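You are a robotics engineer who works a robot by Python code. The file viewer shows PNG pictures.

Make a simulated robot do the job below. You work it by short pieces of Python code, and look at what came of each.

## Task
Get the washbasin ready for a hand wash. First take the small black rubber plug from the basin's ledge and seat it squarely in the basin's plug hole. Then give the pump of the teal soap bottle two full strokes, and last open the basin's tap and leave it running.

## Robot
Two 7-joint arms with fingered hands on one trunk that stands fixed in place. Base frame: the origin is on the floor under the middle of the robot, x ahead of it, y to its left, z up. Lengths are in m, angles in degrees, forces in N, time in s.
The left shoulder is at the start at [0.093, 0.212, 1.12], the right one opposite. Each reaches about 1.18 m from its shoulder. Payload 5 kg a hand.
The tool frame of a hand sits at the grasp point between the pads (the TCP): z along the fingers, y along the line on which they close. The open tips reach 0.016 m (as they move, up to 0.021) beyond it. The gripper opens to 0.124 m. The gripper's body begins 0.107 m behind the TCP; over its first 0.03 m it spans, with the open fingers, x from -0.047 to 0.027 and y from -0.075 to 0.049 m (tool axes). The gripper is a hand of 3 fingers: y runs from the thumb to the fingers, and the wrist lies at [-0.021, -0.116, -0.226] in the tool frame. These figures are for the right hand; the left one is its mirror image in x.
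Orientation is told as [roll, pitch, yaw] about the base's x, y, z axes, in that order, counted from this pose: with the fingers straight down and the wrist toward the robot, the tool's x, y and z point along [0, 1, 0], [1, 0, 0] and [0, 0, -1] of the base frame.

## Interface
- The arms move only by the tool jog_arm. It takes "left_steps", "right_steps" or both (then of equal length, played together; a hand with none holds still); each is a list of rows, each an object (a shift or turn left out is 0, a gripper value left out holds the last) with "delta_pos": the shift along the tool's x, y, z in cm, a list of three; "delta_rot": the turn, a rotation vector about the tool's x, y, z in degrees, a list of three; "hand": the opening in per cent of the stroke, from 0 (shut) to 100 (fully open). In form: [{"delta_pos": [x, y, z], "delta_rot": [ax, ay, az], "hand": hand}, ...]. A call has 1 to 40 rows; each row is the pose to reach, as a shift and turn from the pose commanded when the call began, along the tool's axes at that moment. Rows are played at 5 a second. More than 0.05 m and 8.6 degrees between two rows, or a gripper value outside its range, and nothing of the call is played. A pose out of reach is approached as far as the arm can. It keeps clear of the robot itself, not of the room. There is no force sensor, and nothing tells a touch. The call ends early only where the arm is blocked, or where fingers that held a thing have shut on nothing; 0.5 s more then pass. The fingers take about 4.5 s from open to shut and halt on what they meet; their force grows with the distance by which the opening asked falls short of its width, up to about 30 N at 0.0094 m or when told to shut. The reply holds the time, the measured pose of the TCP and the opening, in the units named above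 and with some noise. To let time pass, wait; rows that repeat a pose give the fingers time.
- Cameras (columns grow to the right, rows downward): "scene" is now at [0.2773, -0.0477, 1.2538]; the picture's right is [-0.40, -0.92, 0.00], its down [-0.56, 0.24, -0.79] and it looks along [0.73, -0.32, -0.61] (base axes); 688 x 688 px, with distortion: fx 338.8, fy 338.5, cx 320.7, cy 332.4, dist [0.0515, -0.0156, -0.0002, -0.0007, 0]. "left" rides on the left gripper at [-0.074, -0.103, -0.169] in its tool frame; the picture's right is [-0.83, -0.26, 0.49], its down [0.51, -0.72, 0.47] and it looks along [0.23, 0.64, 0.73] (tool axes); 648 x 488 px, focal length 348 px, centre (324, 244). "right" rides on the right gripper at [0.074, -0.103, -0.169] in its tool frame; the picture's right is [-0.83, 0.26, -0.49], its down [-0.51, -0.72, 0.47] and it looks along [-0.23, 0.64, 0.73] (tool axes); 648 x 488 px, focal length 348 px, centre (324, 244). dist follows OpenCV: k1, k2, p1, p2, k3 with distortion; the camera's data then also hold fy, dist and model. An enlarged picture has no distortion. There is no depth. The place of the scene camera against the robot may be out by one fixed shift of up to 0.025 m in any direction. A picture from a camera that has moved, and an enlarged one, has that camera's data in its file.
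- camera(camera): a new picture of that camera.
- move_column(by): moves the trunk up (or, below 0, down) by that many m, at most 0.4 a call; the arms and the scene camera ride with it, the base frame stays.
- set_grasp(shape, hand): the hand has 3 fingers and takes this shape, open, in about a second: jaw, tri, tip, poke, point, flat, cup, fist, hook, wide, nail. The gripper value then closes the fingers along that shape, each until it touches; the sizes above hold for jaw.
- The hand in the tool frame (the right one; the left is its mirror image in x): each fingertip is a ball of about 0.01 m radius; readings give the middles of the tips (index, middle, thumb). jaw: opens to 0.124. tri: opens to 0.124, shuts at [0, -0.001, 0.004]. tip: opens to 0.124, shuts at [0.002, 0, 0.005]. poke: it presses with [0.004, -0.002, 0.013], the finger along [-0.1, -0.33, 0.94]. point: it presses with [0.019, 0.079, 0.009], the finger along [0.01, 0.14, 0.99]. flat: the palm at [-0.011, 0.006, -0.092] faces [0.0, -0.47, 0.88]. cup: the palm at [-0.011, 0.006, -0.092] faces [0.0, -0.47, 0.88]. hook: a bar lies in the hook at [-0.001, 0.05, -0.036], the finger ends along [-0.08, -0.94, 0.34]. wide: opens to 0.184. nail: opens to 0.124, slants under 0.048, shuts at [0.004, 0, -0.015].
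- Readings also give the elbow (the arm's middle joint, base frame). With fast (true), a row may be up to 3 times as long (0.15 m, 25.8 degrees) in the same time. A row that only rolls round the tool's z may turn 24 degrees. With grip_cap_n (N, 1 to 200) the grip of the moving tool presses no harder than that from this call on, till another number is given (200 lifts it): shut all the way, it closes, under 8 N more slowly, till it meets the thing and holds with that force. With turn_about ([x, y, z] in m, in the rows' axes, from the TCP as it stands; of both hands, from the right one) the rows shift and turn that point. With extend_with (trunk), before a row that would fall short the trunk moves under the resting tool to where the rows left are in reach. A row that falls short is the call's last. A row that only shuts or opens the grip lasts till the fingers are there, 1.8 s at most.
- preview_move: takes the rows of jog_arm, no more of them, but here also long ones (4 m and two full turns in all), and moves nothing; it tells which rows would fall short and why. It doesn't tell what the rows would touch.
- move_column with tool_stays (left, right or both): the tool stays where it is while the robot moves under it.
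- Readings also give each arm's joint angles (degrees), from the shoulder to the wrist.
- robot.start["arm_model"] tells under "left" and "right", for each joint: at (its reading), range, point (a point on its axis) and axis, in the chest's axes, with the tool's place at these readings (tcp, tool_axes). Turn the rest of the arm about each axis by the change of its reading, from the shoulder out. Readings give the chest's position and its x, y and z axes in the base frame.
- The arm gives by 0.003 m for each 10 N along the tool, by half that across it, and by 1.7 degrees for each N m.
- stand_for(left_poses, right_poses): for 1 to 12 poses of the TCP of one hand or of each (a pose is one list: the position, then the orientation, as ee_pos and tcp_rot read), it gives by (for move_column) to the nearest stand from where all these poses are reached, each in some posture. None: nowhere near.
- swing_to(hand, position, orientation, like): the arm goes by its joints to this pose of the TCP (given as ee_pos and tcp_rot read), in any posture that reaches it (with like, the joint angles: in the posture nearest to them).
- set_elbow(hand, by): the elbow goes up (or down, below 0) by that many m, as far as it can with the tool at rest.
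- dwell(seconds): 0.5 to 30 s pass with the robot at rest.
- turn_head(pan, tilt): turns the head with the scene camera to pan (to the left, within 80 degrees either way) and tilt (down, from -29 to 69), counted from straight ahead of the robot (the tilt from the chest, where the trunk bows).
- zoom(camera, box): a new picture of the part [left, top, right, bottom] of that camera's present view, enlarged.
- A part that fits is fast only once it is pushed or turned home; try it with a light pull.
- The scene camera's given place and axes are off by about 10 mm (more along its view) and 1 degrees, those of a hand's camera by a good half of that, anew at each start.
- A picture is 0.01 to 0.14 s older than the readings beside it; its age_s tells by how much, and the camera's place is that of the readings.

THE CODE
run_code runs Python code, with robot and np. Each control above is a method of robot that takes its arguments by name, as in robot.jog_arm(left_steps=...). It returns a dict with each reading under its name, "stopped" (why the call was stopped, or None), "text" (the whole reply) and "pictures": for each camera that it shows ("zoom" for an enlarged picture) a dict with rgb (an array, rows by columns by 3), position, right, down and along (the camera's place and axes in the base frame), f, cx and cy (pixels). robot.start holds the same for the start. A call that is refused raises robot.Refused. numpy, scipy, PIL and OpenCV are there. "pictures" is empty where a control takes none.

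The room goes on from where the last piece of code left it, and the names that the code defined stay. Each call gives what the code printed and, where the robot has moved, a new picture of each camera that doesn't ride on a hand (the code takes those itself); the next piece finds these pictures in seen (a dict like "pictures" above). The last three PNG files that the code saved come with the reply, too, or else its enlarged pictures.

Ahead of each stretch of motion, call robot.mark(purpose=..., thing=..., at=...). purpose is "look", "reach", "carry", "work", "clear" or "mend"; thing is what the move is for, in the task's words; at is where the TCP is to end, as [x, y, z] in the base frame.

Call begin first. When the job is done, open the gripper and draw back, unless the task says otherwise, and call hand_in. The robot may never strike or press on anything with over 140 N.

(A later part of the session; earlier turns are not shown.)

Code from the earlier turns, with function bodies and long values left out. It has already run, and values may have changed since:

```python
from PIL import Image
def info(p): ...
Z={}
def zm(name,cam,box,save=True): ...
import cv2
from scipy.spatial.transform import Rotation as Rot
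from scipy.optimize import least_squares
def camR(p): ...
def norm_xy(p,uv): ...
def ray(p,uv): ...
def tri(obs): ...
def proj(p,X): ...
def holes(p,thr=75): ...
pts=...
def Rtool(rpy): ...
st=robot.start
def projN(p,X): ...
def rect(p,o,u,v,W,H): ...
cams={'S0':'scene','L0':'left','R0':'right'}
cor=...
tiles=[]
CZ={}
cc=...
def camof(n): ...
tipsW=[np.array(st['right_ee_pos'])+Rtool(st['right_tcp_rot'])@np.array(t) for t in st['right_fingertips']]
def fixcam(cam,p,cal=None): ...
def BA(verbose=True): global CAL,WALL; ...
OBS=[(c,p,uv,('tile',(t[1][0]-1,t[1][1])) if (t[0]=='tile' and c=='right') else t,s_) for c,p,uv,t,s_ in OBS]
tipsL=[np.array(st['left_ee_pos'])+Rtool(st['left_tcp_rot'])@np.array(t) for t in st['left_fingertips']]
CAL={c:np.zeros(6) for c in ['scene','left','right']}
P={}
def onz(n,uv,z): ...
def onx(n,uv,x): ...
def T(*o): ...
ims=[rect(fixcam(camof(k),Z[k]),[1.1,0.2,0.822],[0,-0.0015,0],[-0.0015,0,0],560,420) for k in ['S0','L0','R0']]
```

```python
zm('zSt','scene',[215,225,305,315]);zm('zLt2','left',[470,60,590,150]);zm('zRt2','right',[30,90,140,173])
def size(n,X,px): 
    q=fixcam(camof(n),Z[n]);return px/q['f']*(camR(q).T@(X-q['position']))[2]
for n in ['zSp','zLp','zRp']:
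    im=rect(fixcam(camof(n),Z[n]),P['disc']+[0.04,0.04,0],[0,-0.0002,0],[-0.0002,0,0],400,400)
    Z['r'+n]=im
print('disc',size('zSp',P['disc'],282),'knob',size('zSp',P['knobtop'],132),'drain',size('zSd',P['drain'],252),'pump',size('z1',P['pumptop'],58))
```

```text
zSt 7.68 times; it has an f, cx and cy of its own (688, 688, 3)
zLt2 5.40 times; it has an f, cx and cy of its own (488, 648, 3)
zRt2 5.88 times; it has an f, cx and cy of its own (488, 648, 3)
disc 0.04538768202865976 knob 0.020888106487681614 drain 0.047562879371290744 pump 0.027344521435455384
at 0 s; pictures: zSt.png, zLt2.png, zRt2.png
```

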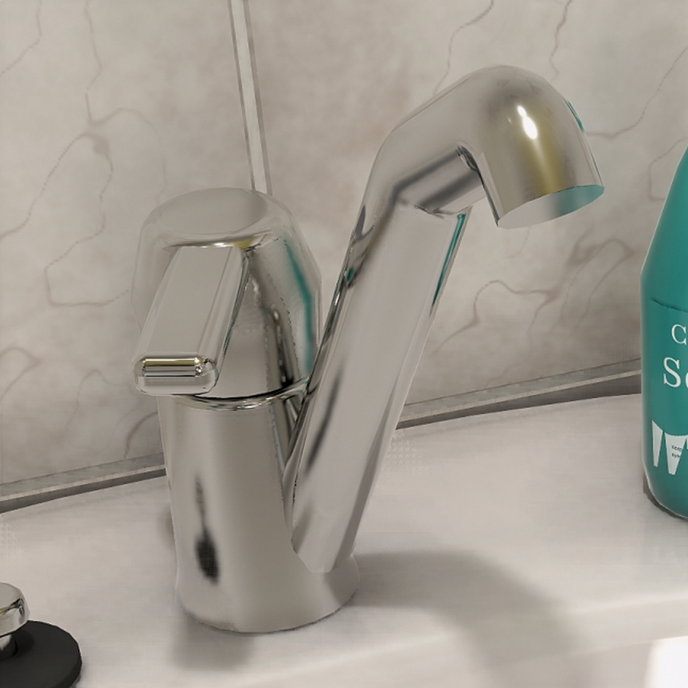

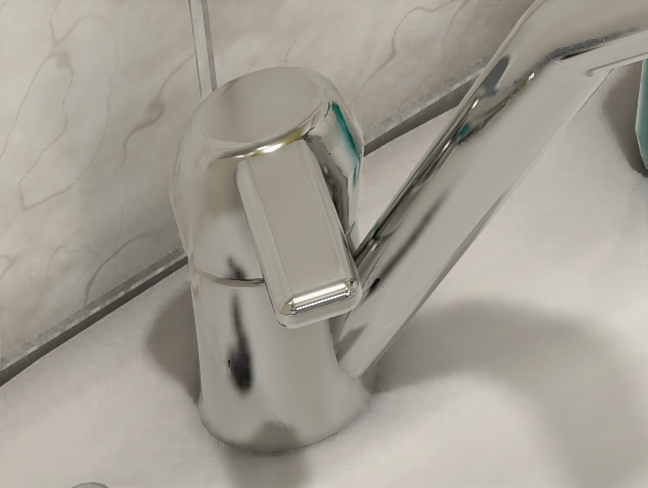

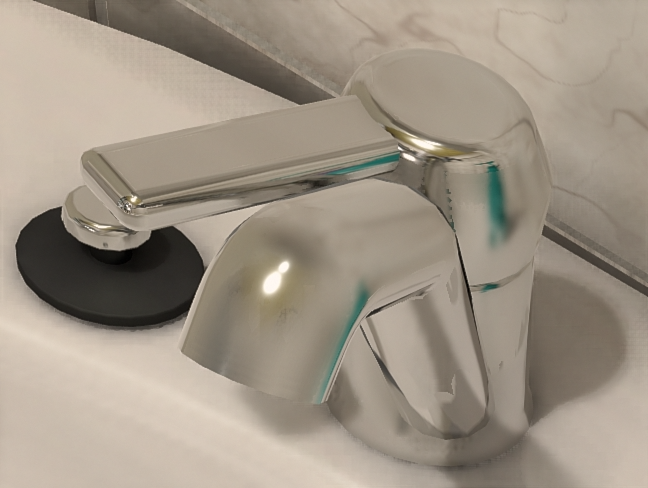

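```python
from scipy.interpolate import PchipInterpolator, CubicSpline, BSpline
CMD={'pos':np.array(st['right_ee_pos']),'R':Rtool([0,0,0]),'hand':100}
def rpy_of(R): return Rot.from_matrix(R@Rtool([0,0,0]).T).as_euler('xyz',degrees=True)
def path(ctrl,n,ease=True):
    """ctrl: list of (pos,rpy) control points after the present pose; clamped B-spline, eased by arc length"""
    C=np.array([list(CMD['pos'])+list(rpy_of(CMD['R']))]+[list(p)+list(r) for p,r in ctrl],float)
    k=min(2,len(C)-1);t=np.r_[[0]*k,np.linspace(0,1,len(C)-k+1),[1]*k]
    u=np.linspace(0,1,2000);Q=BSpline(t,C,k)(u)
    d=np.diff(Q,axis=0);L=np.r_[0,np.cumsum(np.sqrt((d[:,:3]**2).sum(1)+(0.005**2)*(d[:,3:]**2).sum(1)))]
    x=np.linspace(0,1,1001);a=0.3
    v=np.sin(np.pi/2*np.minimum(1,np.minimum(x,1-x)/a)) if ease else np.ones_like(x)
    sfun=np.r_[0,np.cumsum((v[1:]+v[:-1])/2)];sfun/=sfun[-1]
    sv=np.interp(np.arange(1,n+1)/n,x,sfun)*L[-1]
    W=np.array([np.interp(sv,L,Q[:,i]) for i in range(6)]).T
    return [(w[:3],Rtool(w[3:])) for w in W]
def rows_of(poses,hands=None):
    rows=[]
    for i,(p,R) in enumerate(poses):
        r={'delta_pos':(100*CMD['R'].T@(p-CMD['pos'])).round(3).tolist(),'delta_rot':Rot.from_matrix(CMD['R'].T@R).as_rotvec(degrees=True).round(3).tolist()}
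        if hands is not None and hands[i] is not None: r['hand']=float(round(hands[i],1))
        rows.append(r)
    return rows
def brief(r):
    for k in ['stopped','time','right_ee_pos','right_tcp_rot','right_opening','right_fingertips','right_joint angles','right_elbow','chest position']: print(k,r.get(k))
def play(poses,hands=None,**kw):
    global LAST
    r=robot.jog_arm(right_steps=rows_of(poses,hands),**kw);LAST=r
    CMD['pos'],CMD['R']=np.array(poses[-1][0]),poses[-1][1]
    if r['stopped']: print('!!',r['text'])
    else: print(r['text'][:r['text'].find('time:')]); brief(r)
    return r
Y=-6
poses=path([((0.78,-0.22,1.19),(0,0,-3)),((0.90,-0.085,1.07),(0,0,Y)),((0.932,-0.092,0.925),(0,0,Y))],22)
print(np.array([p for p,_ in poses]))
print(robot.preview_move(right_steps=rows_of(poses+[(np.array([0.94,-0.1,0.85]),Rtool([0,0,Y])),(np.array([0.8,-0.12,0.85]),Rtool([0,0,Y])),(np.array([0.76,-0.205,0.73]),Rtool([0,0,Y])),(np.array([0.76,-0.35,1.0]),Rtool([0,0,Y])),(np.array([0.95,-0.34,1.0]),Rtool([0,-15,Y])),(np.array([0.85,-0.14,0.96]),Rtool([0,-50,-20]))]))['text'])
print(robot.stand_for(right_poses=[[0.94,-0.1,0.85,0,0,Y],[0.76,-0.205,0.73,0,0,Y],[0.95,-0.34,1.0,0,-15,0],[0.87,-0.15,0.96,0,-50,-20]])['text'])
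```

```text
[[ 0.6491 -0.5261  1.2467]
 [ 0.6545 -0.5136  1.2443]
 [ 0.6632 -0.4935  1.2405]
 [ 0.6748 -0.467   1.2352]
 [ 0.6886 -0.4357  1.2287]
 [ 0.704  -0.4015  1.2211]
 [ 0.7203 -0.3662  1.2128]
 [ 0.7369 -0.3312  1.2039]
 [ 0.7538 -0.2966  1.1942]
 [ 0.7713 -0.2625  1.1835]
 [ 0.7893 -0.2291  1.1715]
 [ 0.8082 -0.197   1.1577]
 [ 0.8283 -0.1671  1.1411]
 [ 0.8498 -0.1418  1.1194]
 [ 0.8701 -0.1217  1.0918]
 [ 0.8879 -0.1071  1.0596]
 [ 0.9027 -0.0979  1.0254]
 [ 0.914  -0.0932  0.9928]
 [ 0.9223 -0.0915  0.9647]
 [ 0.9278 -0.0914  0.9431]
 [ 0.931  -0.0918  0.9296]
 [ 0.932  -0.092   0.925 ]]
right hand would fall short: row 18, 19, 20, 21, 22, 23 (row 18: joint 2 at its end (1 is at the shoulder); short by 0.024 m and 0.0 degrees; another posture of the arm reaches the last pose; with extend_with the robot looks for a place from which the rows are in reach)
right fingertips at the last pose, as now bent (base frame): [[0.9, -0.149, 1.011], [0.893, -0.173, 1.011], [0.809, -0.125, 0.903]]
by: 0.0
at 0 s; pictures: scene
```

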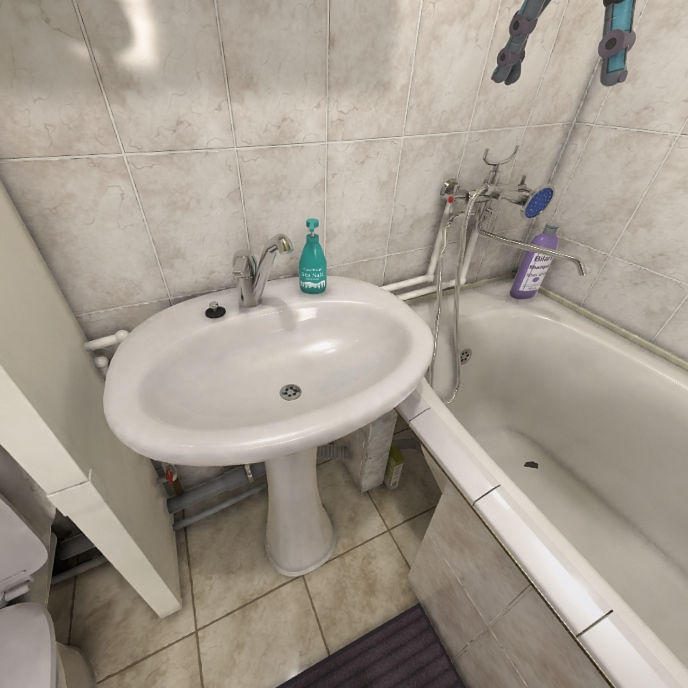

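```python
AM=robot.start['arm_model'];LAST=st
def fk(side,q,rd=None):
    rd=rd or LAST
    m=AM[side];R=np.eye(3);t=np.zeros(3);pts_=[]
    for i in range(7):
        p=np.array(m['point'][i]);a=np.array(m['axis'][i]);a=a/np.linalg.norm(a)
        pts_.append(R@p+t)
        Ri=Rot.from_rotvec(a*np.radians(q[i]-m['at'][i])).as_matrix()
        t=t+R@(p-Ri@p);R=R@Ri
    Cc=np.array(rd['chest axes']).T;c=np.array(rd['chest position'])
    return Cc@(R@np.array(m['tcp'])+t)+c,Cc@R@np.array(m['tool_axes']).T,np.array(pts_)@Cc.T+c
def ik(side,pos,R,q0,w=2e-5):
    rg=np.array(AM[side]['range']);q0=np.clip(np.array(q0,float),rg[:,0]+.01,rg[:,1]-.01)
    def f(q):
        p,Rr,_=fk(side,q);return np.r_[p-pos,0.3*Rot.from_matrix(Rr@R.T).as_rotvec(),w*(q-q0)]
    s=least_squares(f,q0,bounds=(rg[:,0],rg[:,1]));return s.x,np.linalg.norm(s.fun[:6])
print(fk('left',AM['left']['at']));print(fk('right',AM['right']['at']))
for side,q0,seq in [('left',AM['left']['at'],[((0.75,0,1.1),(0,0,-10)),((0.93,-0.1,0.93),(0,0,-15)),((0.94,-0.1,0.85),(0,0,-15)),((0.76,-0.207,0.73),(0,0,-15)),((0.87,-0.15,0.95),(0,-50,-22))]),
   ('right',[130,40,-50*-1,70,84,-80,0],[((0.93,-0.1,0.93),(0,0,Y)),((0.94,-0.1,0.85),(0,0,Y)),((0.76,-0.207,0.73),(0,0,Y)),((0.76,-0.35,1.0),(0,0,0)),((0.95,-0.34,1.0),(0,-15,0)),((0.87,-0.15,0.95),(0,-50,-22))]),
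   ('right',[130,40,-50,70,84,-80,60],[((0.93,-0.1,0.93),(0,0,Y)),((0.94,-0.1,0.85),(0,0,Y)),((0.76,-0.207,0.73),(0,0,Y)),((0.76,-0.35,1.0),(0,0,0)),((0.95,-0.34,1.0),(0,-15,0)),((0.87,-0.15,0.95),(0,-50,-22))]),
   ('right',AM['right']['at'],[((0.8,-0.43,1.15),(0,-8,0)),((0.95,-0.34,1.0),(0,-15,0))])]:
    q=q0;print(side)
    for p,r in seq:
        q,e=ik(side,np.array(p),Rtool(r),q);J=fk(side,q)[2];print(p,q.round(0),round(e,4),J[3],J[5])
```

```text
(array([0.5801, 0.1601, 1.2279]), array([[-0.0002,  1.    , -0.0001],
       [ 1.    ,  0.0002, -0.0002],
       [-0.0002, -0.0001, -1.    ]]), array([[0.0933, 0.1276, 1.1197],
       [0.0933, 0.2114, 1.1197],
       [0.1899, 0.3163, 1.1355],
       [0.4318, 0.5422, 1.1982],
       [0.462 , 0.4345, 1.2918],
       [0.4643, 0.1814, 1.4534],
       [0.4974, 0.1814, 1.4094]]))
(array([ 0.6492, -0.5311,  1.2467]), array([[ 0.    ,  1.    ,  0.0004],
       [ 1.    ,  0.    ,  0.    ],
       [ 0.    ,  0.0004, -1.    ]]), array([[ 0.0933, -0.1283,  1.1197],
       [ 0.0933, -0.212 ,  1.1197],
       [ 0.095 , -0.3451,  1.1735],
       [ 0.1316, -0.6496,  1.3127],
       [ 0.2635, -0.6404,  1.3741],
       [ 0.5334, -0.5524,  1.4722],
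       [ 0.5664, -0.5524,  1.4283]]))
left
(0.75, 0, 1.1) [125.  30. -65. 107.  64. -97.  58.] 0.0 [0.5222 0.4256 1.1392] [0.6396 0.0411 1.3255]
(0.93, -0.1, 0.93) [117.  15. -73.  74.  54. -75.  43.] 0.0 [0.5625 0.2981 1.0696] [ 0.8236 -0.0495  1.1555]
(0.94, -0.1, 0.85) [113.  14. -76.  72.  51. -69.  44.] 0.0 [0.5574 0.2941 1.0305] [ 0.8336 -0.0495  1.0755]
(0.76, -0.207, 0.73) [102.  11. -82.  92.  34. -78.  66.] 0.0 [0.5346 0.2701 0.9407] [ 0.6536 -0.1565  0.9556]
(0.87, -0.15, 0.95) [100.  24. -75. 105. -10. -55.  76.] 0.0 [0.5075 0.3776 0.9435] [ 0.6487 -0.0377  1.0063]
right
(0.93, -0.1, 0.93) [ 92.  13. -29.  85.  17. -99.  31.] 0.0 [ 0.5084 -0.2988  0.8953] [ 0.8127 -0.1091  1.1555]
(0.94, -0.1, 0.85) [ 87.  13. -30.  83.  16. -92.  32.] 0.0 [ 0.4867 -0.3012  0.8598] [ 0.8226 -0.1091  1.0755]
(0.76, -0.207, 0.73) [ 61.  28. -23. 112.  18. -92.  35.] 0.0 [ 0.3113 -0.4264  0.7499] [ 0.6427 -0.2161  0.9555]
(0.76, -0.35, 1.0) [  81.   38.  -10.  111.   42. -110.   21.] 0.0 [ 0.3941 -0.5022  0.8841] [ 0.6442 -0.3713  1.2255]
(0.95, -0.34, 1.0) [ 89.  30. -16.  89.  30. -83.  14.] 0.0 [ 0.4515 -0.446   0.9026] [ 0.7798 -0.3613  1.1879]
(0.87, -0.15, 0.95) [ 70.  19. -35. 113. -34. -79.  52.] 0.0 [ 0.3828 -0.3501  0.7628] [ 0.6328 -0.0772  1.0063]
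right
(0.93, -0.1, 0.93) [119.  32. -77.  85.  53. -80.  58.] 0.0 [ 0.5181 -0.4322  1.084 ] [ 0.8127 -0.1091  1.1555]
(0.94, -0.1, 0.85) [114.  31. -79.  83.  49. -75.  60.] 0.0 [ 0.5158 -0.4274  1.047 ] [ 0.8227 -0.1091  1.0755]
(0.76, -0.207, 0.73) [102.  53. -82. 112.  38. -71.  72.] 0.0 [ 0.3856 -0.5739  1.0022] [ 0.6427 -0.2161  0.9555]
(0.76, -0.35, 1.0) [118.  67. -68. 111.  68. -78.  43.] 0.0 [ 0.3117 -0.639   1.107 ] [ 0.6442 -0.3713  1.2255]
(0.95, -0.34, 1.0) [116.  53. -70.  89.  54. -61.  39.] 0.0 [ 0.405  -0.5754  1.0879] [ 0.7798 -0.3613  1.1879]
(0.87, -0.15, 0.95) [102.  39. -77. 113. -14. -94.  85.] 0.0 [ 0.4617 -0.4849  0.978 ] [ 0.6328 -0.0772  1.0063]
right
(0.8, -0.43, 1.15) [ 10. 124.  30.  99.  97. -47.  33.] 0.0 [ 0.2369 -0.6009  1.3613] [ 0.654  -0.4513  1.3572]
(0.95, -0.34, 1.0) [-17. 136.  38.  89.  72. -30.  61.] 0.0 [ 0.3921 -0.5273  1.3235] [ 0.7798 -0.3613  1.1879]
at 0 s; pictures: none, as the robot has not moved
```

```python
q0=np.array(AM['right']['at'])
tgt=np.array([0.86,-0.105,1.08])
for seed in ([119,32,-77,85,53,-80,58],[110,40,-55,90,60,-85,40]):
    q1,e=ik('right',tgt,Rtool([0,0,Y]),seed);print(q1.round(1),e)
    for u in np.linspace(0,1,11):
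        p,R,J=fk('right',q0+(q1-q0)*u);print(round(u,1),p,rpy_of(R).round(0),J[3])
```

```text
[127.9  34.7 -72.2  93.6  60.9 -92.1  59.6] 1.3370117794457902e-06
0.0 [ 0.6492 -0.5311  1.2467] [ 0. -0.  0.] [ 0.1316 -0.6496  1.3127]
0.1 [ 0.633  -0.5921  1.1993] [ 6.  1. -8.] [ 0.1102 -0.6732  1.2511]
0.2 [ 0.632  -0.6211  1.1405] [ 12.   3. -14.] [ 0.1099 -0.6869  1.1864]
0.3 [ 0.6486 -0.6178  1.081 ] [ 17.   6. -16.] [ 0.1306 -0.6903  1.1253]
0.4 [ 0.6806 -0.5847  1.0308] [ 20.  10. -17.] [ 0.1701 -0.6835  1.0742]
0.5 [ 0.7221 -0.5266  0.9971] [ 22.  12. -15.] [ 0.2242 -0.6665  1.0386]
0.6 [ 0.7657 -0.4501  0.983 ] [ 22.  13. -13.] [ 0.2874 -0.6398  1.0222]
0.7 [ 0.8045 -0.3627  0.988 ] [ 19.  13. -11.] [ 0.3533 -0.6044  1.0269]
0.8 [ 0.8338 -0.2718  1.0088] [15. 11. -9.] [ 0.4154 -0.5612  1.0524]
0.9 [ 0.852  -0.1842  1.0407] [ 8.  6. -7.] [ 0.4675 -0.5114  1.0966]
1.0 [ 0.86  -0.105  1.08 ] [ 0. -0. -6.] [ 0.5047 -0.4564  1.1554]
[119.   31.3 -58.9  93.6  52.7 -99.6  54.7] 2.5178432546633753e-06
0.0 [ 0.6492 -0.5311  1.2467] [ 0. -0.  0.] [ 0.1316 -0.6496  1.3127]
0.1 [ 0.6327 -0.5936  1.1993] [ 5.  1. -8.] [ 0.1123 -0.6737  1.2488]
0.2 [ 0.6302 -0.6255  1.1404] [ 10.   3. -13.] [ 0.1129 -0.6874  1.1819]
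0.3 [ 0.6446 -0.6265  1.08  ] [ 14.   6. -16.] [ 0.1334 -0.6901  1.118 ]
0.4 [ 0.6744 -0.5984  1.0277] [ 17.   9. -17.] [ 0.1719 -0.6819  1.0631]
0.5 [ 0.7147 -0.5452  0.9909] [ 19.  12. -16.] [ 0.2249 -0.663   1.0222]
0.6 [ 0.7588 -0.4725  0.9739] [ 19.  13. -14.] [ 0.2876 -0.6338  0.999 ]
0.7 [ 0.8001 -0.3864  0.9773] [ 16.  13. -12.] [ 0.3541 -0.5952  0.9956]
0.8 [ 0.8327 -0.2928  0.9989] [12. 10. -9.] [ 0.4183 -0.5482  1.0122]
0.9 [ 0.8532 -0.1976  1.0347] [ 7.  6. -8.] [ 0.4746 -0.494   1.0472]
1.0 [ 0.86  -0.105  1.08 ] [ 0.  0. -6.] [ 0.518  -0.4342  1.0973]
at 0 s; pictures: none, as the robot has not moved
```

```python
for tgt in ([0.76,-0.15,1.15],[0.78,-0.15,1.2],[0.72,-0.15,1.1],[0.72,-0.12,1.05],[0.70,-0.12,1.02],[0.78,-0.25,1.2],[0.8,-0.15,1.25]):
  for seed in ([128,35,-72,94,61,-92,60],[135,40,-85,94,65,-85,60]):
    q1,e=ik('right',np.array(tgt),Rtool([0,0,Y]),seed)
    Pp=[];dm=9
    for u in np.linspace(0,1,41):
        p,R,J=fk('right',q0+(q1-q0)*u);Pp.append(p)
        for t in ([0,0.08,0.01],[0,-0.075,0.01],[0,0.08,-0.05],[0,0.05,-0.11]):
            for ob in ([0.82,-0.238,1.005],[0.86,-0.22,1.01],[0.93,-0.33,0.99]): dm=min(dm,np.linalg.norm(p+R@np.array(t)-ob))
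    Pp=np.array(Pp);print(tgt,q1.round(0),'zmin',Pp[Pp[:,2].argmin()],'clear',round(dm,3),'elbow',J[3])
```

```text
[0.76, -0.15, 1.15] [ 132.   43.  -68.  107.   69. -100.   63.] zmin [ 0.6989 -0.4591  1.0522] clear 0.078 elbow [ 0.4601 -0.5145  1.1841]
[0.76, -0.15, 1.15] [142.  45. -80. 107.  74. -93.  65.] zmin [ 0.7063 -0.4415  1.0583] clear 0.077 elbow [ 0.4387 -0.5254  1.2324]
[0.78, -0.15, 1.2] [ 136.   40.  -67.  100.   70. -102.   59.] zmin [ 0.7045 -0.4874  1.0683] clear 0.114 elbow [ 0.4703 -0.4948  1.2096]
[0.78, -0.15, 1.2] [144.  42. -79. 100.  76. -95.  61.] zmin [ 0.7117 -0.4701  1.0736] clear 0.11 elbow [ 0.4471 -0.5065  1.2549]
[0.72, -0.15, 1.1] [ 129.   47.  -68.  116.   68. -100.   68.] zmin [ 0.6879 -0.4082  1.036 ] clear 0.048 elbow [ 0.4429 -0.5381  1.1608]
[0.72, -0.15, 1.1] [139.  49. -81. 116.  72. -93.  71.] zmin [ 0.6897 -0.4084  1.043 ] clear 0.048 elbow [ 0.4235 -0.5479  1.2113]
[0.72, -0.12, 1.05] [126.  45. -71. 118.  63. -98.  72.] zmin [ 0.6975 -0.3724  1.0006] clear 0.023 elbow [ 0.4568 -0.5246  1.1392]
[0.72, -0.12, 1.05] [136.  46. -83. 118.  68. -91.  75.] zmin [ 0.7045 -0.3522  1.0093] clear 0.023 elbow [ 0.4418 -0.5336  1.193 ]
[0.7, -0.12, 1.02] [124.  46. -72. 122.  62. -98.  75.] zmin [ 0.689  -0.3476  0.9841] clear 0.043 elbow [ 0.449  -0.534   1.1251]
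[0.7, -0.12, 1.02] [134.  48. -84. 122.  66. -91.  78.] zmin [ 0.6957 -0.3273  0.9928] clear 0.044 elbow [ 0.4363 -0.5421  1.1796]
[0.78, -0.25, 1.2] [135.  49. -65. 100.  71. -99.  51.] zmin [ 0.6928 -0.5166  1.0855] clear 0.155 elbow [ 0.4236 -0.5519  1.1944]
[0.78, -0.25, 1.2] [144.  51. -78. 100.  76. -93.  52.] zmin [ 0.6997 -0.5016  1.0871] clear 0.153 elbow [ 0.4009 -0.5617  1.2352]
[0.8, -0.15, 1.25] [ 139.   37.  -66.   92.   70. -103.   54.] zmin [ 0.7096 -0.5173  1.0803] clear 0.133 elbow [ 0.4791 -0.4721  1.2369]
[0.8, -0.15, 1.25] [147.  39. -78.  92.  77. -97.  56.] zmin [ 0.7165 -0.5002  1.0844] clear 0.133 elbow [ 0.4552 -0.4842  1.2783]
at 0 s; pictures: none, as the robot has not moved
```

```python
robot.mark(purpose='reach',thing='small black rubber plug',at=[0.94,-0.099,0.852])
tgt=[0.77,-0.14,1.14]
q1,e=ik('right',np.array(tgt),Rtool([0,0,Y]),[128,38,-68,100,65,-96,60]);print(q1)
r=robot.swing_to(hand='right',position=tgt,orientation=[0,0,Y],like=q1.round(1).tolist());LAST=r
print(r['text'])
CMD['pos']=np.array(tgt);CMD['R']=Rtool([0,0,Y])
Z['R1']=robot.camera(camera='right')['pictures']['right'];Image.fromarray(Z['R1']['rgb']).save('R1.png')
```

```text
[ 130.4469   41.4634  -66.6392  105.5775   66.5636 -100.5414   62.4718]
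time: 6.7
left_ee_pos: [0.5792, 0.1603, 1.2275]
left_tcp_rot: [0.1, 0.0, 0.1]
left_opening: 0.1237
left_shape: jaw
left_fingertips: [[-0.0091, 0.0708, 0.0044], [0.0152, 0.0715, 0.0058], [0.0003, -0.0724, 0.0015]]
left_joint angles: [133.8, 46.9, -50.5, 123.4, 83.7, -115.2, 68.6]
left_elbow: [0.4303, 0.5416, 1.1999]
right_ee_pos: [0.7692, -0.1398, 1.1404]
right_tcp_rot: [0.1, 0.0, -6.1]
right_opening: 0.1235
right_shape: jaw
right_fingertips: [[0.0089, 0.0715, 0.004], [-0.0166, 0.0714, 0.0054], [-0.0001, -0.0717, 0.0023]]
right_joint angles: [132.4, 42.0, -69.2, 105.5, 67.7, -99.0, 63.1]
right_elbow: [0.4649, -0.5032, 1.1843]
trunk travel left (down, up): [-0.31, 0.254]
chest position: [0.0768, -0.0002, 1.1306]
chest axes: [[0.824, 0.0, -0.5666], [0.0, 1.0, 0.0], [0.5666, 0.0001, 0.824]]
head pan, tilt: [-23.7, 37.4]
at 7 s; pictures: scene, R1.png
```

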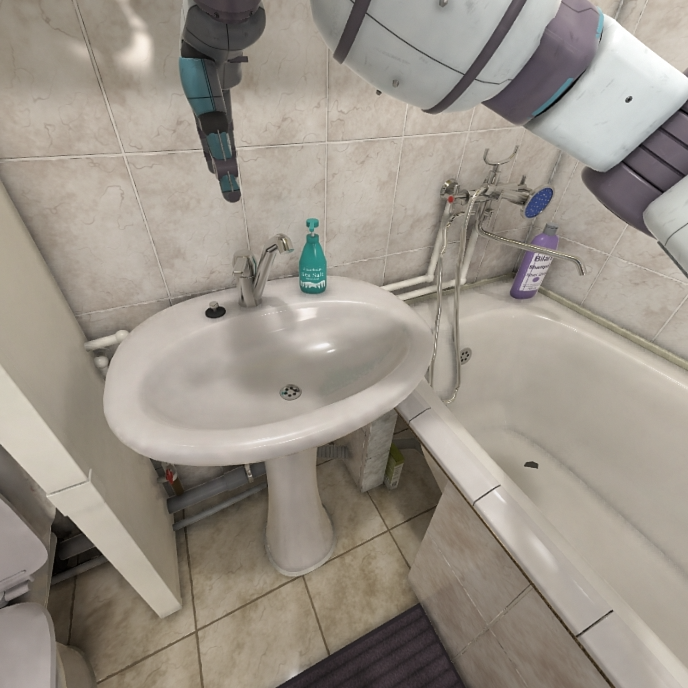

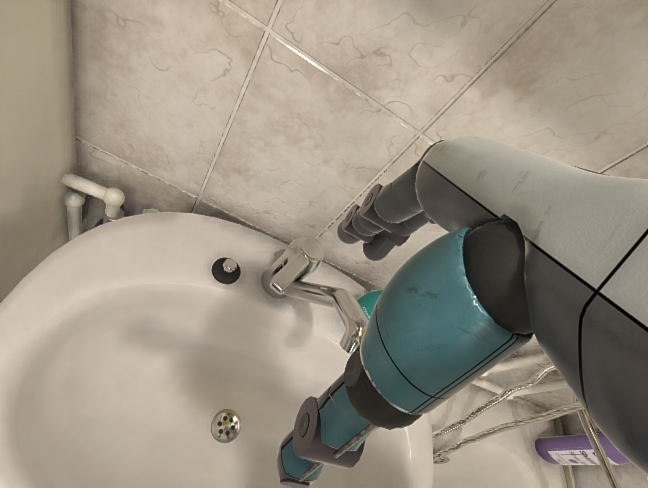

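```python
def zat(name,cam,X,base,half=54,save=True):
    uv=proj(fixcam(cam,base),X);H,W=base['rgb'].shape[:2];hy=half*H/W
    u=min(max(uv[0],half),W-half);v=min(max(uv[1],hy),H-hy)
    p=zm(name,cam,[int(u-half),int(v-hy),int(u+half),int(v+hy)],save);return p
zat('zR1p','right',P['disc'],Z['R1'],40);zat('zR1d','right',P['drain'],Z['R1'],40);zat('zR1t','right',P['levertip'],Z['R1'],70)
for n,k in [('zR1p','disc'),('zR1p','knobtop'),('zR1d','drain'),('zR1t','levertip'),('zR1t','captop')]: print(n,k,proj(fixcam('right',Z[n]),P[k]))
print(holes(Z['zR1d']),holes(Z['zR1d']).mean(0))
```

```text
zR1p 8.00 times; it has an f, cx and cy of its own (488, 648, 3)
zR1d 8.10 times; it has an f, cx and cy of its own (488, 648, 3)
zR1t 4.63 times; it has an f, cx and cy of its own (488, 648, 3)
zR1p disc [326.8139 247.2939]
zR1p knobtop [362.9936 194.6944]
zR1d drain [331.206  245.3367]
zR1t levertip [327.5987 245.4763]
zR1t captop [498.2722  61.3589]
[[325.096  173.3075]
 [376.4249 188.4833]
 [281.683  218.0927]
 [386.4811 249.5147]
 [290.9586 279.5516]
 [344.0634 294.4408]] [334.1179 233.8984]
at 7 s; pictures: zR1p.png, zR1d.png, zR1t.png
```

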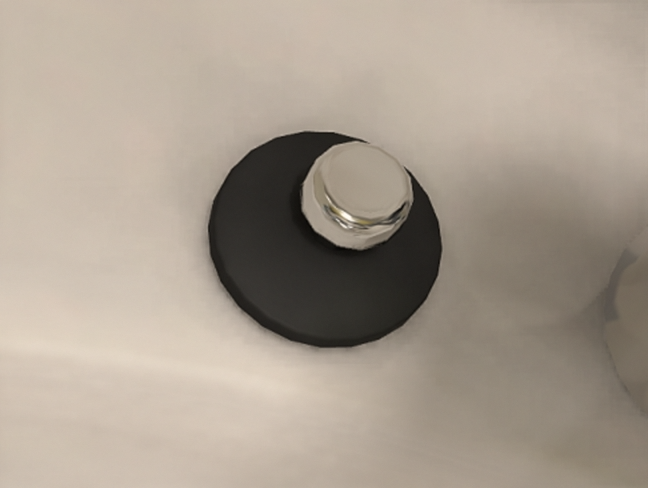

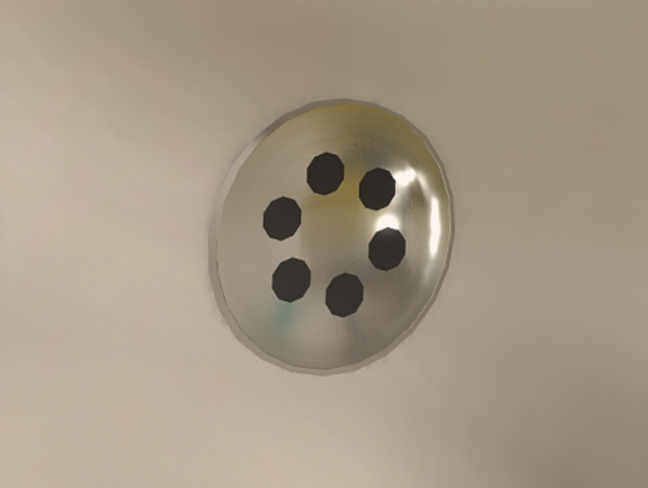

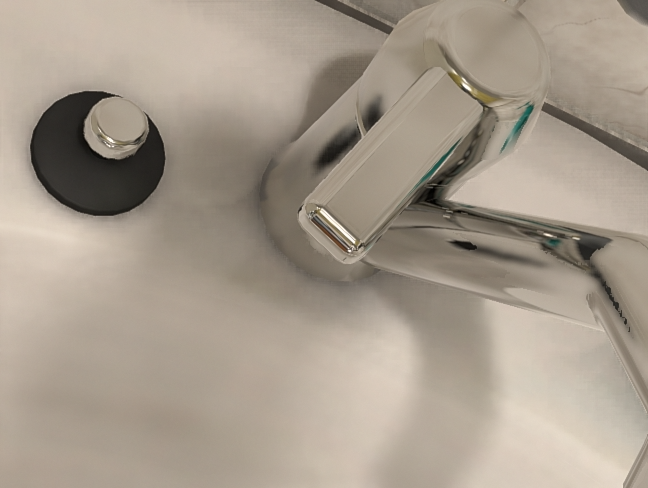

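```python
def add(n,k,uv,s_=0.5): OBS.append((camof(n),Z[n],np.array(uv,float),('pt',k),s_))
add('zR1p','disc',(328,235));add('zR1p','knobtop',(364,182));add('zR1d','drain',holes(Z['zR1d']).mean(0));add('zR1t','levertip',(328,238),.9);add('zR1t','captop',(494,46),.9)
for ij,uv in [((0,0),(268,30)),((1,0),(421,133)),((0,1),(199,199))]: OBS.append(('right',Z['R1'],np.array(uv,float),('tile',ij),1.0))
s=BA()
Rg=Rtool([0,0,Y])
G=np.r_[P['knobtop'][:2],P['knobtop'][2]]-Rg@np.array([-0.003,0.0015,0])
pre=G+[0,0.002,0.04]
poses=path([((0.86,-0.088,1.06),(0,0,Y)),((pre[0],pre[1]+0.008,0.97),(0,0,Y)),(pre,(0,0,Y))],16)
hands=list(np.linspace(100,34,15)[1:])+[34,34]
print(G);pv=robot.preview_move(right_steps=rows_of(poses,hands));print(pv['text'])
if 'short' not in pv['text'] and s.cost<30:
    robot.mark(purpose='reach',thing='small black rubber plug',at=G.round(4).tolist())
    play(poses,hands)
    Z['R2']=robot.camera(camera='right')['pictures']['right'];Image.fromarray(Z['R2']['rgb']).save('R2.png')
    zm('zL2','left',[420,70,580,190]);zm('zS2','scene',[160,230,280,350])
```

```text
cost 17.71148907498494 n 81 max 1.2870890614478567 at 28
scene [ 0.0094 -0.0033  0.0022] [-0.2252  0.49   -0.1537] [0.0024 0.0019 0.0013]
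left [ 0.0021 -0.0013  0.0034] [ 0.096  -0.1415 -0.4685] [0.0015 0.0014 0.0019]
right [-0.0036 -0.003  -0.0005] [-0.0557  0.2712 -0.04  ] [0.001  0.0013 0.0015]
wall [ 1.0483 -0.0167  1.1252  0.1998  0.3    -0.0006] [0.0016 0.0011 0.0015 0.0003 0.001  0.0024]
captop [ 0.9616 -0.1854  0.9474] [0.0017 0.0013 0.002 ]
disc [ 0.9437 -0.1025  0.8288] [0.0014 0.0011 0.0019]
drain [ 0.7632 -0.2074  0.7032] [0.0014 0.0012 0.0019]
knobtop [ 0.9446 -0.1024  0.8507] [0.0014 0.0011 0.0019]
levertip [ 0.8855 -0.1545  0.9395] [0.0015 0.0012 0.0019]
nozzle [ 0.9129 -0.3224  0.993 ] [0.0017 0.0014 0.0018]
pumptop [ 0.9533 -0.3414  0.9978] [0.003  0.0015 0.0026]
spout [ 0.8217 -0.2382  0.9967] [0.0014 0.0012 0.0016]
stem [ 0.9539 -0.3418  0.9619] [0.002  0.0015 0.002 ]
[ 0.9434 -0.0993  0.8507]
every row is in reach
right fingertips at the last pose, as now bent (base frame): [[1.015, -0.096, 0.887], [1.013, -0.121, 0.886], [0.872, -0.09, 0.889]]

stopped None
time 10.4
right_ee_pos [0.9431, -0.0964, 0.8911]
right_tcp_rot [0.1, 0.0, -6.1]
right_opening 0.0413
right_fingertips [[0.0088, 0.0288, 0.0047], [-0.0164, 0.0304, 0.0049], [0.0006, -0.0305, 0.0029]]
right_joint angles [117.5, 30.4, -79.4, 82.1, 51.7, -76.0, 59.1]
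right_elbow [0.5209, -0.4223, 1.075]
chest position [0.0768, -0.0002, 1.1309]
zL2 4.05 times; it has an f, cx and cy of its own (488, 648, 3)
zS2 5.76 times; it has an f, cx and cy of its own (688, 688, 3)
at 10 s; pictures: scene, R2.png, zL2.png, zS2.png
```

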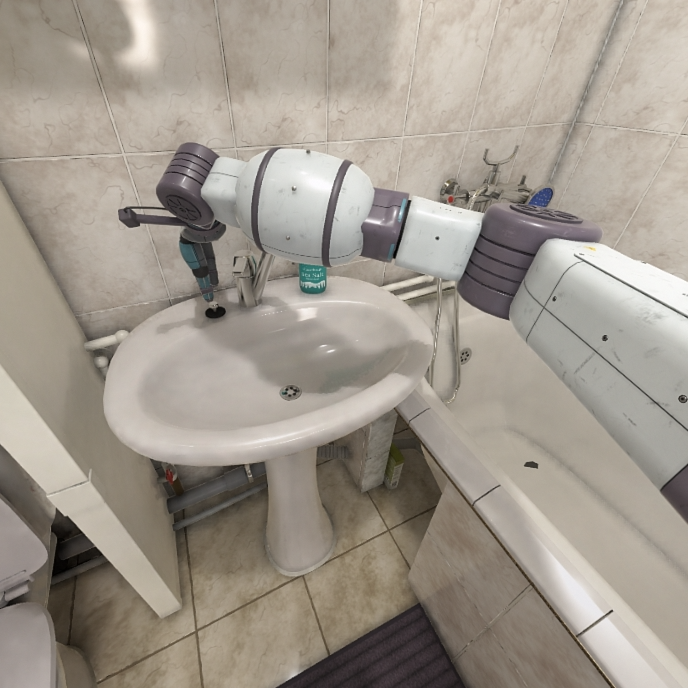

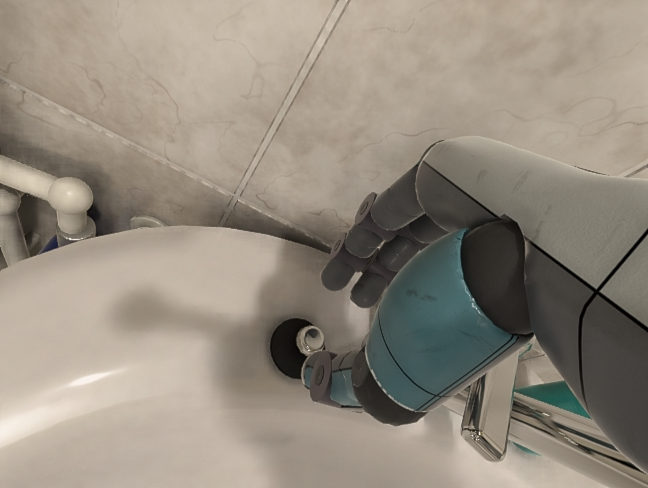

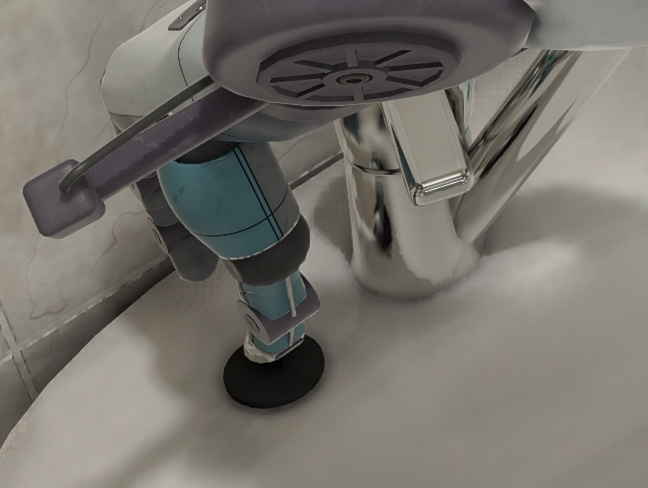

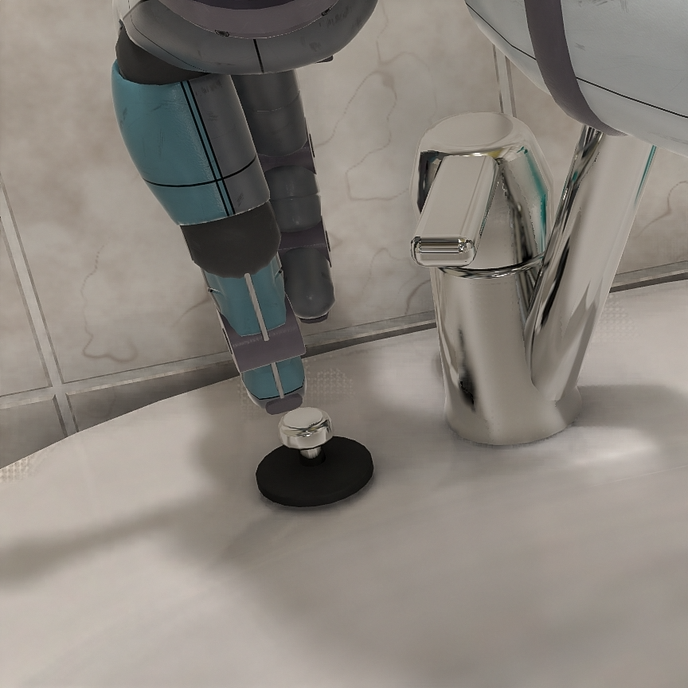

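```python
zm('zR2p','right',[255,260,415,380])
q=fixcam('right',Z['zR2p']);im=Z['zR2p']['rgb'].copy()
def circ(im,q,c,r,col,n=(0,0,1)):
    n=np.array(n,float);n/=np.linalg.norm(n);a=np.cross(n,[1,0.1,0.05]);a/=np.linalg.norm(a);b=np.cross(n,a)
    th=np.linspace(0,2*np.pi,48);X=np.array(c)+r*(np.outer(np.cos(th),a)+np.outer(np.sin(th),b))
    cv2.polylines(im,[np.round(projN(q,X)*16).astype(np.int32)],True,col,1,cv2.LINE_AA,4)
def tipsw(r): return [np.array(r['right_ee_pos'])+Rtool(r['right_tcp_rot'])@np.array(t) for t in r['right_fingertips']]
circ(im,q,P['disc'],0.0225,(255,0,0));circ(im,q,P['knobtop'],0.009,(255,0,0));circ(im,q,P['knobtop']-[0,0,0.009],0.0105,(0,0,255))
for X in tipsw(LAST): circ(im,q,X,0.0095,(0,255,0),X-q['position'])
Image.fromarray(im).save('ov.png')
qq=np.array(LAST['right_joint angles']);J=fk('right',qq)[2];print(J)
ax=(J[4]-J[5])/np.linalg.norm(J[4]-J[5]);Sc=fixcam('scene',seen['scene'])
for d in (0,0.05,0.1,0.15,0.2,0.25,0.3): X=J[5]+ax*d;print(d,proj(Sc,X),size('S0',X,56))
def segd(a,b,x): t=np.clip((x-a)@(b-a)/((b-a)@(b-a)),0,1);return np.linalg.norm(a+t*(b-a)-x),t*np.linalg.norm(b-a)
sp=[T(('zSt',(505,100)),('zL',(545,95)),('zRt2',(285,245)))[0],T(('zSt',(415,170)),('zL',(430,140)),('zRt2',(385,235)))[0],P['spout']];print(sp)
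for p in [G+[0,0,0.04],G,(0.9,-0.09,0.88),(0.85,-0.09,0.87),(0.8,-0.11,0.85),(0.77,-0.17,0.81),(0.762,-0.204,0.77),(0.762,-0.204,0.73)]:
    qq,e=ik('right',np.array(p),Rg,qq);J=fk('right',qq)[2];print(p,[np.round(segd(J[5],J[4],x),3) for x in sp],J[3],J[4],J[5])
```

```text
zR2p 4.05 times; it has an f, cx and cy of its own (488, 648, 3)
[[ 0.0933 -0.1282  1.1196]
 [ 0.0933 -0.2119  1.1196]
 [ 0.2162 -0.2846  1.1045]
 [ 0.5215 -0.4236  1.0737]
 [ 0.6382 -0.3369  1.0842]
 [ 0.827  -0.1055  1.1161]
 [ 0.8599 -0.109   1.0722]]
0 [195.3043 187.8768] 0.0822369829788731
0.05 [227.4774 195.0115] 0.08109989571698877
0.1 [260.3009 202.2139] 0.07996280845510444
0.15 [293.8583 209.4826] 0.0788257211932201
0.2 [328.2606 216.8234] 0.07768863393133575
0.25 [363.6449 224.2505] 0.07655154666945144
0.3 [400.1718 231.7869] 0.07541445940756711
[array([ 0.8376, -0.2334,  1.0182]), array([ 0.8841, -0.2232,  0.9826]), array([ 0.8217, -0.2382,  0.9967])]
[ 0.9434 -0.0993  0.8907] [array([0.124, 0.099]), array([0.173, 0.066]), array([0.134, 0.115])] [ 0.5202 -0.4261  1.0736] [ 0.637  -0.3396  1.0843] [ 0.8261 -0.1084  1.1162]
[ 0.9434 -0.0993  0.8507] [array([0.103, 0.092]), array([0.148, 0.057]), array([0.108, 0.108])] [ 0.5178 -0.426   1.0548] [ 0.6352 -0.3396  1.058 ] [ 0.8261 -0.1084  1.0762]
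(0.9, -0.09, 0.88) [array([0.144, 0.09 ]), array([0.193, 0.059]), array([0.148, 0.104])] [ 0.5091 -0.4454  1.0662] [ 0.617  -0.3478  1.0759] [ 0.7826 -0.0991  1.1055]
(0.85, -0.09, 0.87) [array([0.171, 0.076]), array([0.221, 0.048]), array([0.171, 0.089])] [ 0.4932 -0.4701  1.0594] [ 0.5913 -0.3626  1.068 ] [ 0.7326 -0.0991  1.0955]
(0.8, -0.11, 0.85) [array([0.196, 0.043]), array([0.244, 0.017]), array([0.191, 0.056])] [ 0.4666 -0.5051  1.0495] [ 0.5579 -0.3914  1.0546] [ 0.6826 -0.1191  1.0755]
(0.77, -0.17, 0.81) [array([0.194, 0.   ]), array([0.241, 0.   ]), array([0.183, 0.   ])] [ 0.4184 -0.5552  1.0377] [ 0.5147 -0.4458  1.0327] [ 0.6526 -0.1791  1.0355]
(0.762, -0.204, 0.77) [array([0.195, 0.   ]), array([0.24, 0.  ]), array([0.179, 0.   ])] [ 0.392  -0.5757  1.0267] [ 0.4932 -0.472   1.0112] [ 0.6446 -0.2131  0.9955]
(0.762, -0.204, 0.73) [array([0.204, 0.   ]), array([0.241, 0.   ]), array([0.183, 0.   ])] [ 0.3908 -0.5721  1.0102] [ 0.4919 -0.4698  0.986 ] [ 0.6446 -0.2131  0.9555]
at 10 s; pictures: zR2p.png, ov.png
```

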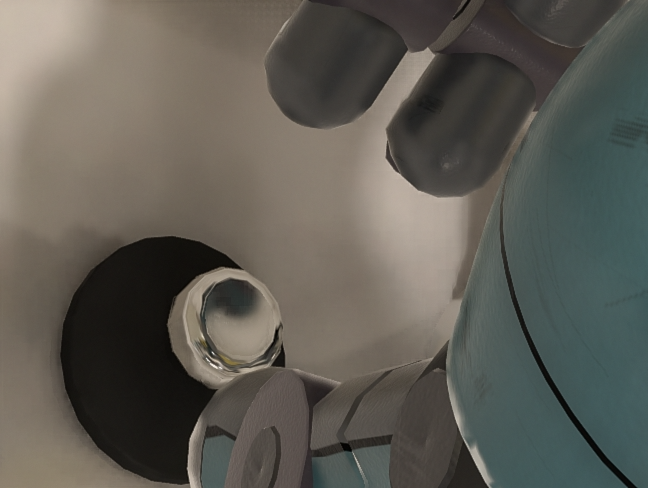

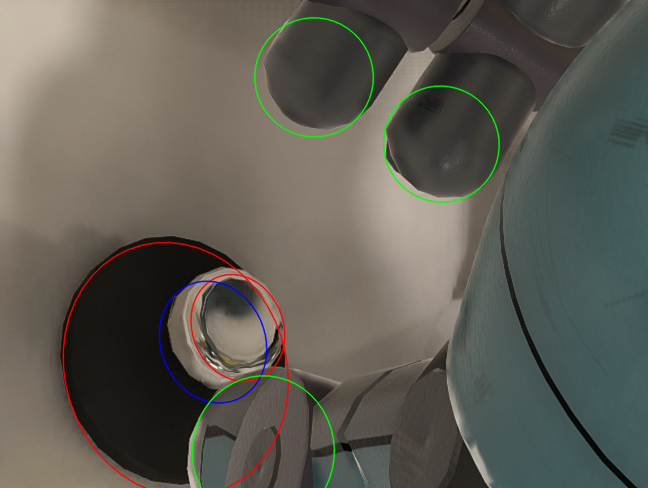

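```python
G2=np.array([0.9437,-0.0997,0.8510])
poses=path([(G2,(0,0,Y))],6);hands=[33,31,29,27,26,25]
poses+= [poses[-1]]*2;hands+=[0,0]
play(poses,hands,grip_cap_n=8)
zm('zR3p','right',[255,260,415,380]);zm('zL3','left',[430,100,550,190]);zm('zS3','scene',[170,255,270,355])
```

```text
stopped None
time 13.8
right_ee_pos [0.9441, -0.0983, 0.8515]
right_tcp_rot [0.1, -0.1, -6.1]
right_opening 0.0089
right_fingertips [[0.0091, 0.0109, 0.0053], [-0.0146, 0.0136, 0.0052], [-0.0002, -0.0173, 0.0029]]
right_joint angles [115.3, 30.6, -80.7, 81.9, 49.9, -73.4, 60.3]
right_elbow [0.5192, -0.4257, 1.0546]
chest position [0.0768, -0.0003, 1.1308]
zR3p 4.05 times; it has an f, cx and cy of its own (488, 648, 3)
zL3 5.40 times; it has an f, cx and cy of its own (488, 648, 3)
zS3 6.90 times; it has an f, cx and cy of its own (688, 688, 3)
at 14 s; pictures: scene, zR3p.png, zL3.png, zS3.png
```

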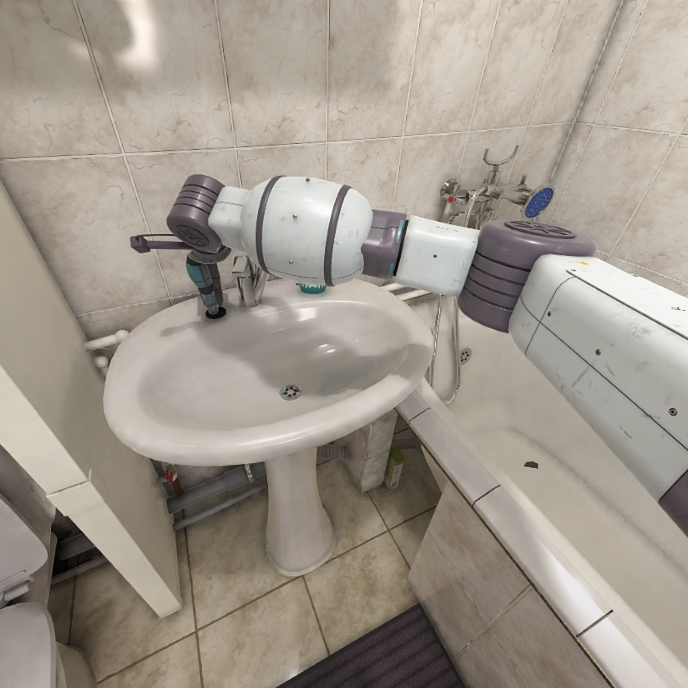

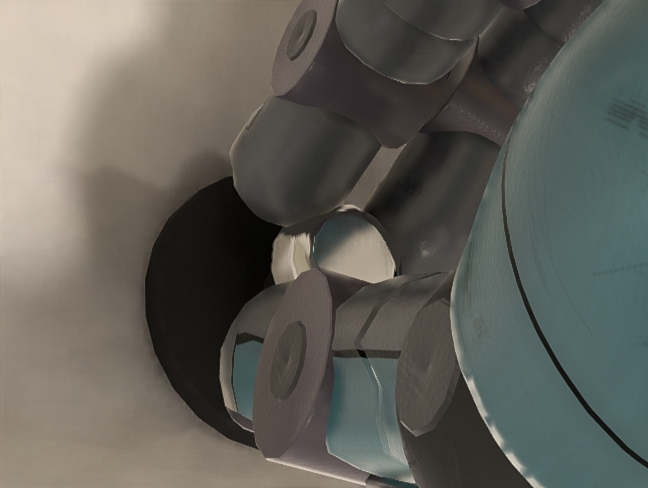

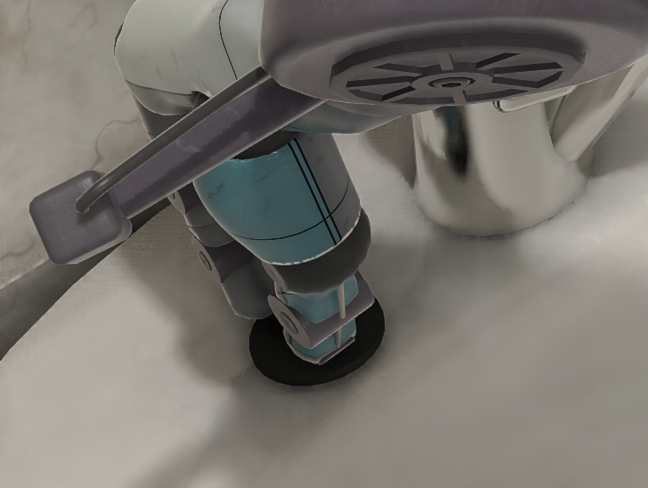

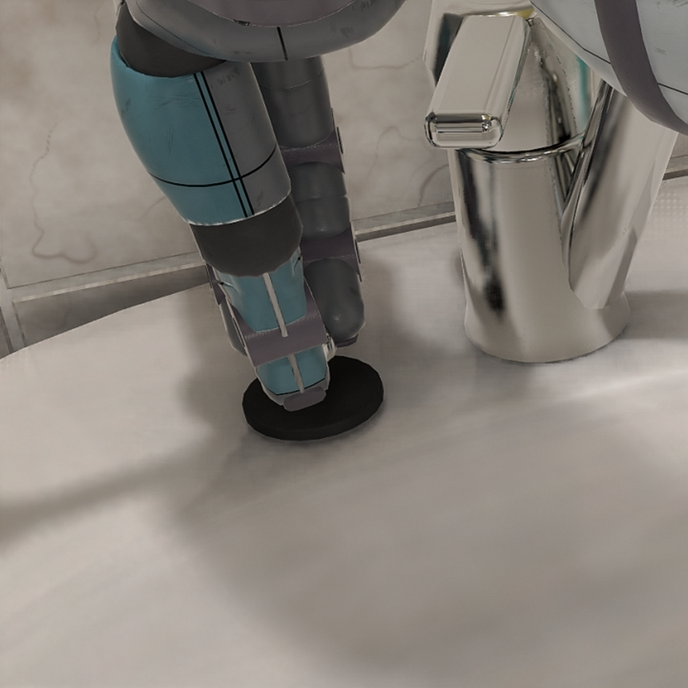

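```python
D=np.r_[P['drain'][:2],0.731]-Rg@np.array([-0.004,0.001,0])
robot.mark(purpose='carry',thing='small black rubber plug',at=D.round(4).tolist())
o=(0,0,Y)
poses=path([((0.9437,-0.095,0.885),o),((0.87,-0.078,0.885),o),((0.79,-0.11,0.855),o),((D[0],D[1],0.81),o),((D[0],D[1],0.751),o)],20)
print(np.array([p for p,_ in poses]))
pv=robot.preview_move(right_steps=rows_of(poses));print(pv['text'])
if 'short' not in pv['text']:
    play(poses)
    zm('zR4p','right',[255,270,415,390]);zm('zL4','left',[548,180,648,255]);zm('zS4','scene',[250,340,330,420])
```

```text
[[ 0.9436 -0.0993  0.8537]
 [ 0.9426 -0.098   0.8617]
 [ 0.9375 -0.0952  0.8732]
 [ 0.9243 -0.0909  0.8824]
 [ 0.9055 -0.0862  0.885 ]
 [ 0.8847 -0.0836  0.8837]
 [ 0.8637 -0.0848  0.8801]
 [ 0.8435 -0.0893  0.8747]
 [ 0.8246 -0.0964  0.8679]
 [ 0.8078 -0.1068  0.86  ]
 [ 0.7941 -0.1206  0.8514]
 [ 0.7839 -0.137   0.8423]
 [ 0.7768 -0.155   0.8333]
 [ 0.7716 -0.1727  0.8226]
 [ 0.7674 -0.1871  0.8079]
 [ 0.7646 -0.1964  0.7909]
 [ 0.7633 -0.2011  0.7747]
 [ 0.7628 -0.2029  0.7619]
 [ 0.7626 -0.2033  0.7538]
 [ 0.7626 -0.2033  0.751 ]]
every row is in reach
right fingertips at the last pose, as now bent (base frame): [[0.775, -0.195, 0.746], [0.775, -0.22, 0.746], [0.746, -0.201, 0.748]]

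stopped None
time 18.2
right_ee_pos [0.7618, -0.204, 0.7512]
right_tcp_rot [0.1, 0.0, -6.1]
right_opening 0.0082
right_fingertips [[0.0096, 0.01, 0.0046], [-0.0168, 0.0122, 0.0042], [-0.0002, -0.0173, 0.0029]]
right_joint angles [105.4, 53.2, -84.2, 112.7, 40.6, -72.0, 72.7]
right_elbow [0.3902, -0.5746, 1.0159]
chest position [0.0757, 0.0003, 1.1307]
zR4p 4.05 times; it has an f, cx and cy of its own (488, 648, 3)
zL4 6.48 times; it has an f, cx and cy of its own (488, 648, 3)
zS4 8.62 times; it has an f, cx and cy of its own (688, 688, 3)
at 18 s; pictures: scene, zR4p.png, zL4.png, zS4.png
```

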